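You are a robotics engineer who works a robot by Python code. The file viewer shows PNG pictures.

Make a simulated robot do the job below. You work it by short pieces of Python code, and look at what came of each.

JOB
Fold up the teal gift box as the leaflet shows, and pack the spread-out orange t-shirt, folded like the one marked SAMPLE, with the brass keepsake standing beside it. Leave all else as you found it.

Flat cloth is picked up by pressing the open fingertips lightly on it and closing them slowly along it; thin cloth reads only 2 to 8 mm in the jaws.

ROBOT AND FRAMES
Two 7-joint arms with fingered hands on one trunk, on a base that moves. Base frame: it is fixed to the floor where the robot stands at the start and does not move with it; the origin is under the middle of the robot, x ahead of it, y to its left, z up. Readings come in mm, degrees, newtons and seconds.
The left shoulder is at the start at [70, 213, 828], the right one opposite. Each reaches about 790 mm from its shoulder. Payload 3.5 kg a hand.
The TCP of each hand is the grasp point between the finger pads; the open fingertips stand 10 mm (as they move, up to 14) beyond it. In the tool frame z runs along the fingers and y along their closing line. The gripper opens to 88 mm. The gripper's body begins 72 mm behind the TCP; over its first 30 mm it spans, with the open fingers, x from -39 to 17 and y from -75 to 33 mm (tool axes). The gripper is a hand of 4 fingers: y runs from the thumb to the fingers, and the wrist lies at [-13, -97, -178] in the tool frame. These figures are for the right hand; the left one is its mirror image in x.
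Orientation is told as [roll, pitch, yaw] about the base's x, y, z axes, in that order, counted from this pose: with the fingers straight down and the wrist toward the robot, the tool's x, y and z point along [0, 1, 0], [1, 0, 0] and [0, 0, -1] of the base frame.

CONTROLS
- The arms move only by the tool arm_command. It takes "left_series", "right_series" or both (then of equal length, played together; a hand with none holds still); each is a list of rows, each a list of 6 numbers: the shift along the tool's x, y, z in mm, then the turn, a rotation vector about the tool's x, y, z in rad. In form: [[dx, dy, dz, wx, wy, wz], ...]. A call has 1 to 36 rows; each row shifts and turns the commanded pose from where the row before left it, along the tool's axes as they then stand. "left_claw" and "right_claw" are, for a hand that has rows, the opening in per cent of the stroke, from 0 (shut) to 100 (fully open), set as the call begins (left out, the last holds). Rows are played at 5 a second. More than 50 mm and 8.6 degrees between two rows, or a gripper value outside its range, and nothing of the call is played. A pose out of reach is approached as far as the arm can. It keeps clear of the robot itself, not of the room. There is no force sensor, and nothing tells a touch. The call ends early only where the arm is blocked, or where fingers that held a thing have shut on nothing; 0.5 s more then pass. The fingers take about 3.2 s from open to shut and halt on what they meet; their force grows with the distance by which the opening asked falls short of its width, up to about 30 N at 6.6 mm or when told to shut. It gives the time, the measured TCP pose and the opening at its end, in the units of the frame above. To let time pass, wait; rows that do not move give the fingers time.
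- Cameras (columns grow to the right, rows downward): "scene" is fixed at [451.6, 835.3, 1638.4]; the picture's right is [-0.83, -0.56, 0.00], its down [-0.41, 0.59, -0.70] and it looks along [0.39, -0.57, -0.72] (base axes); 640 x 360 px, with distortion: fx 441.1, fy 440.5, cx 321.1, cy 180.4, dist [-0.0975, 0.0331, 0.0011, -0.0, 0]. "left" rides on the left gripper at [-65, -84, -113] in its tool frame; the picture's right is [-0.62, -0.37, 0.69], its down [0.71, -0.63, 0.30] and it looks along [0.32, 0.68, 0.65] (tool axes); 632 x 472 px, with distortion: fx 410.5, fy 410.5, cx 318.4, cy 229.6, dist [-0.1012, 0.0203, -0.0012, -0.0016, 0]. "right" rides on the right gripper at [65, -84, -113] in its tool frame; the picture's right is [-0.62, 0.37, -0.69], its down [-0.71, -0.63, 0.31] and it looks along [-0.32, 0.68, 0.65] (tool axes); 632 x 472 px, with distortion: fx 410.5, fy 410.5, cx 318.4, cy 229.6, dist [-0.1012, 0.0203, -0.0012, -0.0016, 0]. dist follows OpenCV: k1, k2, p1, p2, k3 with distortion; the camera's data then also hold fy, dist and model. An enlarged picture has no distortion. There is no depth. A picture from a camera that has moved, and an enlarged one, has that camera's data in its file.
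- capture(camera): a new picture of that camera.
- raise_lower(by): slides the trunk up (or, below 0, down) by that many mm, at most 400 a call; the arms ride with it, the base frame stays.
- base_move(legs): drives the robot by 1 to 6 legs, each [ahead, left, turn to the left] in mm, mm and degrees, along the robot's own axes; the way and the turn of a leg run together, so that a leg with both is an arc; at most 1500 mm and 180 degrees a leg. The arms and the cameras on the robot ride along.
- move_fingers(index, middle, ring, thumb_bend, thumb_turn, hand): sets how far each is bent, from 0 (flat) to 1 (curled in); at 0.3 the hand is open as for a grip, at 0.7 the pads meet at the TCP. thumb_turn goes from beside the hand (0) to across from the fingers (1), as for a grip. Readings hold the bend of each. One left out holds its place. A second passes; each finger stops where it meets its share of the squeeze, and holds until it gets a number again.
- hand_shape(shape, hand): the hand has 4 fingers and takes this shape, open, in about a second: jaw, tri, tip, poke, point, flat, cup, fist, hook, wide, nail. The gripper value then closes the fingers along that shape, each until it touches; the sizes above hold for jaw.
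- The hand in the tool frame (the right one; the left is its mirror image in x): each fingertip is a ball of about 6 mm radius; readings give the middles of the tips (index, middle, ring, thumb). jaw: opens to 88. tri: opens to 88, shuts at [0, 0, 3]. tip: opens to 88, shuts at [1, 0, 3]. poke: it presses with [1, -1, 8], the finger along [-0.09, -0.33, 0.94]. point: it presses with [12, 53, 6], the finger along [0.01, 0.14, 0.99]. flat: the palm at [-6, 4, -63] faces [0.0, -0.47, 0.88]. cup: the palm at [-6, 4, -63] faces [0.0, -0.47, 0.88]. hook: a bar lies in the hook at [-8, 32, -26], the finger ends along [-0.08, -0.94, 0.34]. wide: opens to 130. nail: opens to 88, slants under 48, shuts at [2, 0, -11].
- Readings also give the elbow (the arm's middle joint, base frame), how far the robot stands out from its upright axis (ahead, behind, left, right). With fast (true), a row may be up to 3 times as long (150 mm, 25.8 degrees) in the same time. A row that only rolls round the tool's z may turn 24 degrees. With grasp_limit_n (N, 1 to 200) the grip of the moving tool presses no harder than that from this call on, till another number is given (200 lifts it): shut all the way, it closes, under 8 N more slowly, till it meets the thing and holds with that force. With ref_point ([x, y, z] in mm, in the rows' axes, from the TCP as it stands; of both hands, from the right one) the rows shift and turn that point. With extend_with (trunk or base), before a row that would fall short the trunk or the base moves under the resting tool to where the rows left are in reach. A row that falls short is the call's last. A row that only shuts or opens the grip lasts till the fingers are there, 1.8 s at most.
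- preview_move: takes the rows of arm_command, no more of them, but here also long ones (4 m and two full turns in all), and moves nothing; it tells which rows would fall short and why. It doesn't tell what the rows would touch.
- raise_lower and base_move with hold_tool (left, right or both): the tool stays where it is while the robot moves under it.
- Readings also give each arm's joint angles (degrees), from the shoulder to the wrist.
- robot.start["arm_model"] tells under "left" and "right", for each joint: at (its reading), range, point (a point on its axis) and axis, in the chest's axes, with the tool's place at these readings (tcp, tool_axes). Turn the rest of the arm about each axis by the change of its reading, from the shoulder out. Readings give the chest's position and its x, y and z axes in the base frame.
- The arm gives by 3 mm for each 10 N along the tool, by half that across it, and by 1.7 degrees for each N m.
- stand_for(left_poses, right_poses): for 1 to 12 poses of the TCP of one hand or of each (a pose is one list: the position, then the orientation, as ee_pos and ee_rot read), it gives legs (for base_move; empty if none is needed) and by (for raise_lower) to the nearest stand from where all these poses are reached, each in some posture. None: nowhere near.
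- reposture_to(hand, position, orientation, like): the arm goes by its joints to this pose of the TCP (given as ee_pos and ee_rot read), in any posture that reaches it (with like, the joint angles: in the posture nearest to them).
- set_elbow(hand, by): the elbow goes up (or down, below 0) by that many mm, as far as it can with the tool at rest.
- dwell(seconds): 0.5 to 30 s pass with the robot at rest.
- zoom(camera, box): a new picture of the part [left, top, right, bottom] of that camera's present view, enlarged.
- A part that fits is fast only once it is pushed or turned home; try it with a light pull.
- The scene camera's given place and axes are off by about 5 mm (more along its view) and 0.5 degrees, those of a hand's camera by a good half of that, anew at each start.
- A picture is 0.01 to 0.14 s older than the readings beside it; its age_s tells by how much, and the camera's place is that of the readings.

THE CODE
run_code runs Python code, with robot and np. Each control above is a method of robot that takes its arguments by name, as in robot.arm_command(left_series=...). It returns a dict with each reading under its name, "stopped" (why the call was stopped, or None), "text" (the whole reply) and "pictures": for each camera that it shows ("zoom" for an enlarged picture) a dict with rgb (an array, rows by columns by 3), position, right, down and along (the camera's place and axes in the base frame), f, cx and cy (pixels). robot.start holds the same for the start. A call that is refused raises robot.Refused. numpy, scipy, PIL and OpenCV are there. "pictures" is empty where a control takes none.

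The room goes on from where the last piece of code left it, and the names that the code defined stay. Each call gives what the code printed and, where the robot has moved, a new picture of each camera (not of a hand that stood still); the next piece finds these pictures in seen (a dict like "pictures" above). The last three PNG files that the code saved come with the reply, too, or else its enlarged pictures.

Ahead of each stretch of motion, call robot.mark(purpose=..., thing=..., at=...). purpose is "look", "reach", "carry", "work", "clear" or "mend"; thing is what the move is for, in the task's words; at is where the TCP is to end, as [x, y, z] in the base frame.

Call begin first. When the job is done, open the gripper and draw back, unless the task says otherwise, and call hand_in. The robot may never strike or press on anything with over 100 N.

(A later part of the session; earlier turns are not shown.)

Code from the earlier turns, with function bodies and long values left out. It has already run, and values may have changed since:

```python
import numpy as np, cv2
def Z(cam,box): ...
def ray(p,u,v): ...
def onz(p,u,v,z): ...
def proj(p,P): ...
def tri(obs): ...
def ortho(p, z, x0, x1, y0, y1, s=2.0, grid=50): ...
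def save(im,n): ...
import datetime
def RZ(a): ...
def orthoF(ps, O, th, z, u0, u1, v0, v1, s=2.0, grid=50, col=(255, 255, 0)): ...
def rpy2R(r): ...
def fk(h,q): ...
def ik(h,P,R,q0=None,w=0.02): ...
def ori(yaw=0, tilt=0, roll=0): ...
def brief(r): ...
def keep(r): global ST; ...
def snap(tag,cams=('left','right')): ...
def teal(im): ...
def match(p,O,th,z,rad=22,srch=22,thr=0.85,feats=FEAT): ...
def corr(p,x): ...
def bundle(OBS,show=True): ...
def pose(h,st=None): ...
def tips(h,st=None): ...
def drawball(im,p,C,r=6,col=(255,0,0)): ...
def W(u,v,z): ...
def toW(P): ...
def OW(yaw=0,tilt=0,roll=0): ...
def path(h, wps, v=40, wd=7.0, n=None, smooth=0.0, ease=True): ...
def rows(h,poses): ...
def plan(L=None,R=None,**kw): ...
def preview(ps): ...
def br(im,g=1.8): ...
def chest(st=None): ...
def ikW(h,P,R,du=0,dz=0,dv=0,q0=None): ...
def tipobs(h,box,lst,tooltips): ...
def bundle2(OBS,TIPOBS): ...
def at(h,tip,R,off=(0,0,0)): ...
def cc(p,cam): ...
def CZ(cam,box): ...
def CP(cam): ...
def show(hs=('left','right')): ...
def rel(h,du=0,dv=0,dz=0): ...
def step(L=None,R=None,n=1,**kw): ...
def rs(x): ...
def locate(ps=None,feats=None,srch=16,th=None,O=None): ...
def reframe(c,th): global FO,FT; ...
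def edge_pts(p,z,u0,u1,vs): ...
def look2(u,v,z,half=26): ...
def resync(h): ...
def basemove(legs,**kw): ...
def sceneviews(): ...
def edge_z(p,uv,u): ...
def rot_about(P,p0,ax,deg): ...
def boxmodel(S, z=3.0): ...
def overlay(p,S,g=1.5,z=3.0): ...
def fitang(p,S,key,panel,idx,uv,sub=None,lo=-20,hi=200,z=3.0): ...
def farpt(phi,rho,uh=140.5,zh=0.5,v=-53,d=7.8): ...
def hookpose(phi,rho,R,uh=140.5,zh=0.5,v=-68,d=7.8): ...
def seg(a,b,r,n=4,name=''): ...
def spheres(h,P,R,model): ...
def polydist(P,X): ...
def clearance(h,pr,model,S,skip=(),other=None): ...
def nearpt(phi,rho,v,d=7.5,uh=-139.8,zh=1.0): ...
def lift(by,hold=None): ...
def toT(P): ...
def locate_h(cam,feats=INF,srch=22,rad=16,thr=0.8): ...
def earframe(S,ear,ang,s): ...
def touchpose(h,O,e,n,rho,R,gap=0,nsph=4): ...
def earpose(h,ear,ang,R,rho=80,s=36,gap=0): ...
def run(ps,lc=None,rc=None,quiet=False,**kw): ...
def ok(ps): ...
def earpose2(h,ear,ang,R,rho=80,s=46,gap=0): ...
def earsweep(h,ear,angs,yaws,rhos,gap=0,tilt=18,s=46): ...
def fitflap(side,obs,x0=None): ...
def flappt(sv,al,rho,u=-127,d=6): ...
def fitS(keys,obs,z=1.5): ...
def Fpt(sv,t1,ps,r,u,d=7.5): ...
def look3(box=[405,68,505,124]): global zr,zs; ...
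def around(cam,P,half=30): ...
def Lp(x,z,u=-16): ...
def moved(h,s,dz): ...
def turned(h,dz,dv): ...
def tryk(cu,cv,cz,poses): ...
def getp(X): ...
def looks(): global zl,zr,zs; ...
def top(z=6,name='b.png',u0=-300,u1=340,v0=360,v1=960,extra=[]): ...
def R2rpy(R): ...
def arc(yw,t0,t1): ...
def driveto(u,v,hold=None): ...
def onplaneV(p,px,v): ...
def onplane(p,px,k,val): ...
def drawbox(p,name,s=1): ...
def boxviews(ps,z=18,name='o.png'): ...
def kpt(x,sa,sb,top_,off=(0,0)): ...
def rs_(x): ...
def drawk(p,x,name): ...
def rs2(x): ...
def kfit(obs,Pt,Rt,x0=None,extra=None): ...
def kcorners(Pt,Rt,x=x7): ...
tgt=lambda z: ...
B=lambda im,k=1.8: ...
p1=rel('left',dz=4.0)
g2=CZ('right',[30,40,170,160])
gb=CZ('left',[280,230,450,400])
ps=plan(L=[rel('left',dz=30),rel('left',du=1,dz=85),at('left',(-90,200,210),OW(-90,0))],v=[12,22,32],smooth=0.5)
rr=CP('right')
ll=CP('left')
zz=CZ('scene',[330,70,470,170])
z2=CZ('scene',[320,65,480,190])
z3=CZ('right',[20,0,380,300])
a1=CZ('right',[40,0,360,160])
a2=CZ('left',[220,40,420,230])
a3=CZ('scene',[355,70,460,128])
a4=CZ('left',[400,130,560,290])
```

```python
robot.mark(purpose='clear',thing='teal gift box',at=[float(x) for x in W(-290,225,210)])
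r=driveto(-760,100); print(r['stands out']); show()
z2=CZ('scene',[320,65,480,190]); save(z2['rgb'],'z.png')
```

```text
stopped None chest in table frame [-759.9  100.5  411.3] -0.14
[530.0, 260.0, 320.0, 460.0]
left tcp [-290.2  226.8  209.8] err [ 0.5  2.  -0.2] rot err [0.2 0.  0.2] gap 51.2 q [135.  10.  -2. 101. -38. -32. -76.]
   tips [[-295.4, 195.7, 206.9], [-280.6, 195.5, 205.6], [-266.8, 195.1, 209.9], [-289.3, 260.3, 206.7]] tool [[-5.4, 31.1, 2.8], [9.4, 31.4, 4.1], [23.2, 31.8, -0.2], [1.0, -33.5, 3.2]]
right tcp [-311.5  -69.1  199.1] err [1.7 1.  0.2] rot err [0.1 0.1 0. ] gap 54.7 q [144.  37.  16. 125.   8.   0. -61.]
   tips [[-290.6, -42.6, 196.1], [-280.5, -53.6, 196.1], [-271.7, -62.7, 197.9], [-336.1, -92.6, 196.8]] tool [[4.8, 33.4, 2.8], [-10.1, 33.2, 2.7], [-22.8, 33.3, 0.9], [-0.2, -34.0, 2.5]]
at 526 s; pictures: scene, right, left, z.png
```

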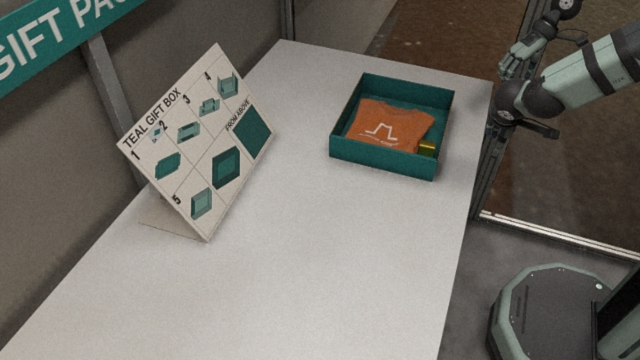

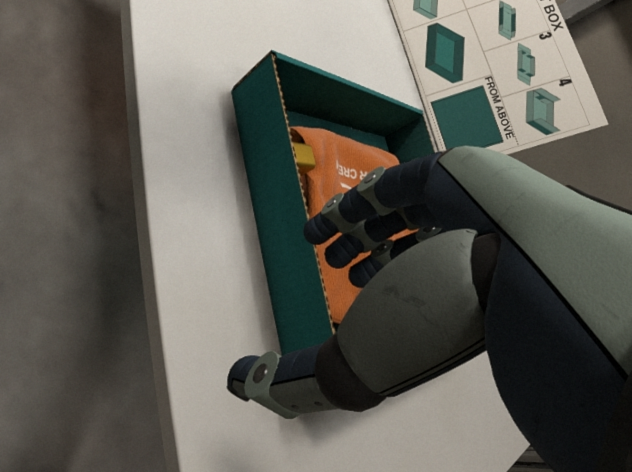

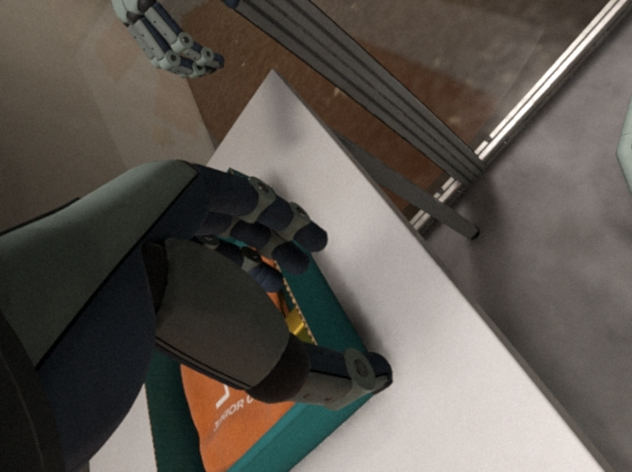

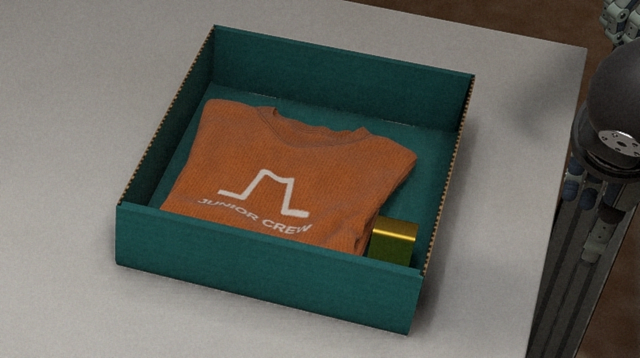

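Request:
hand_in()

```text
Handed in.
```

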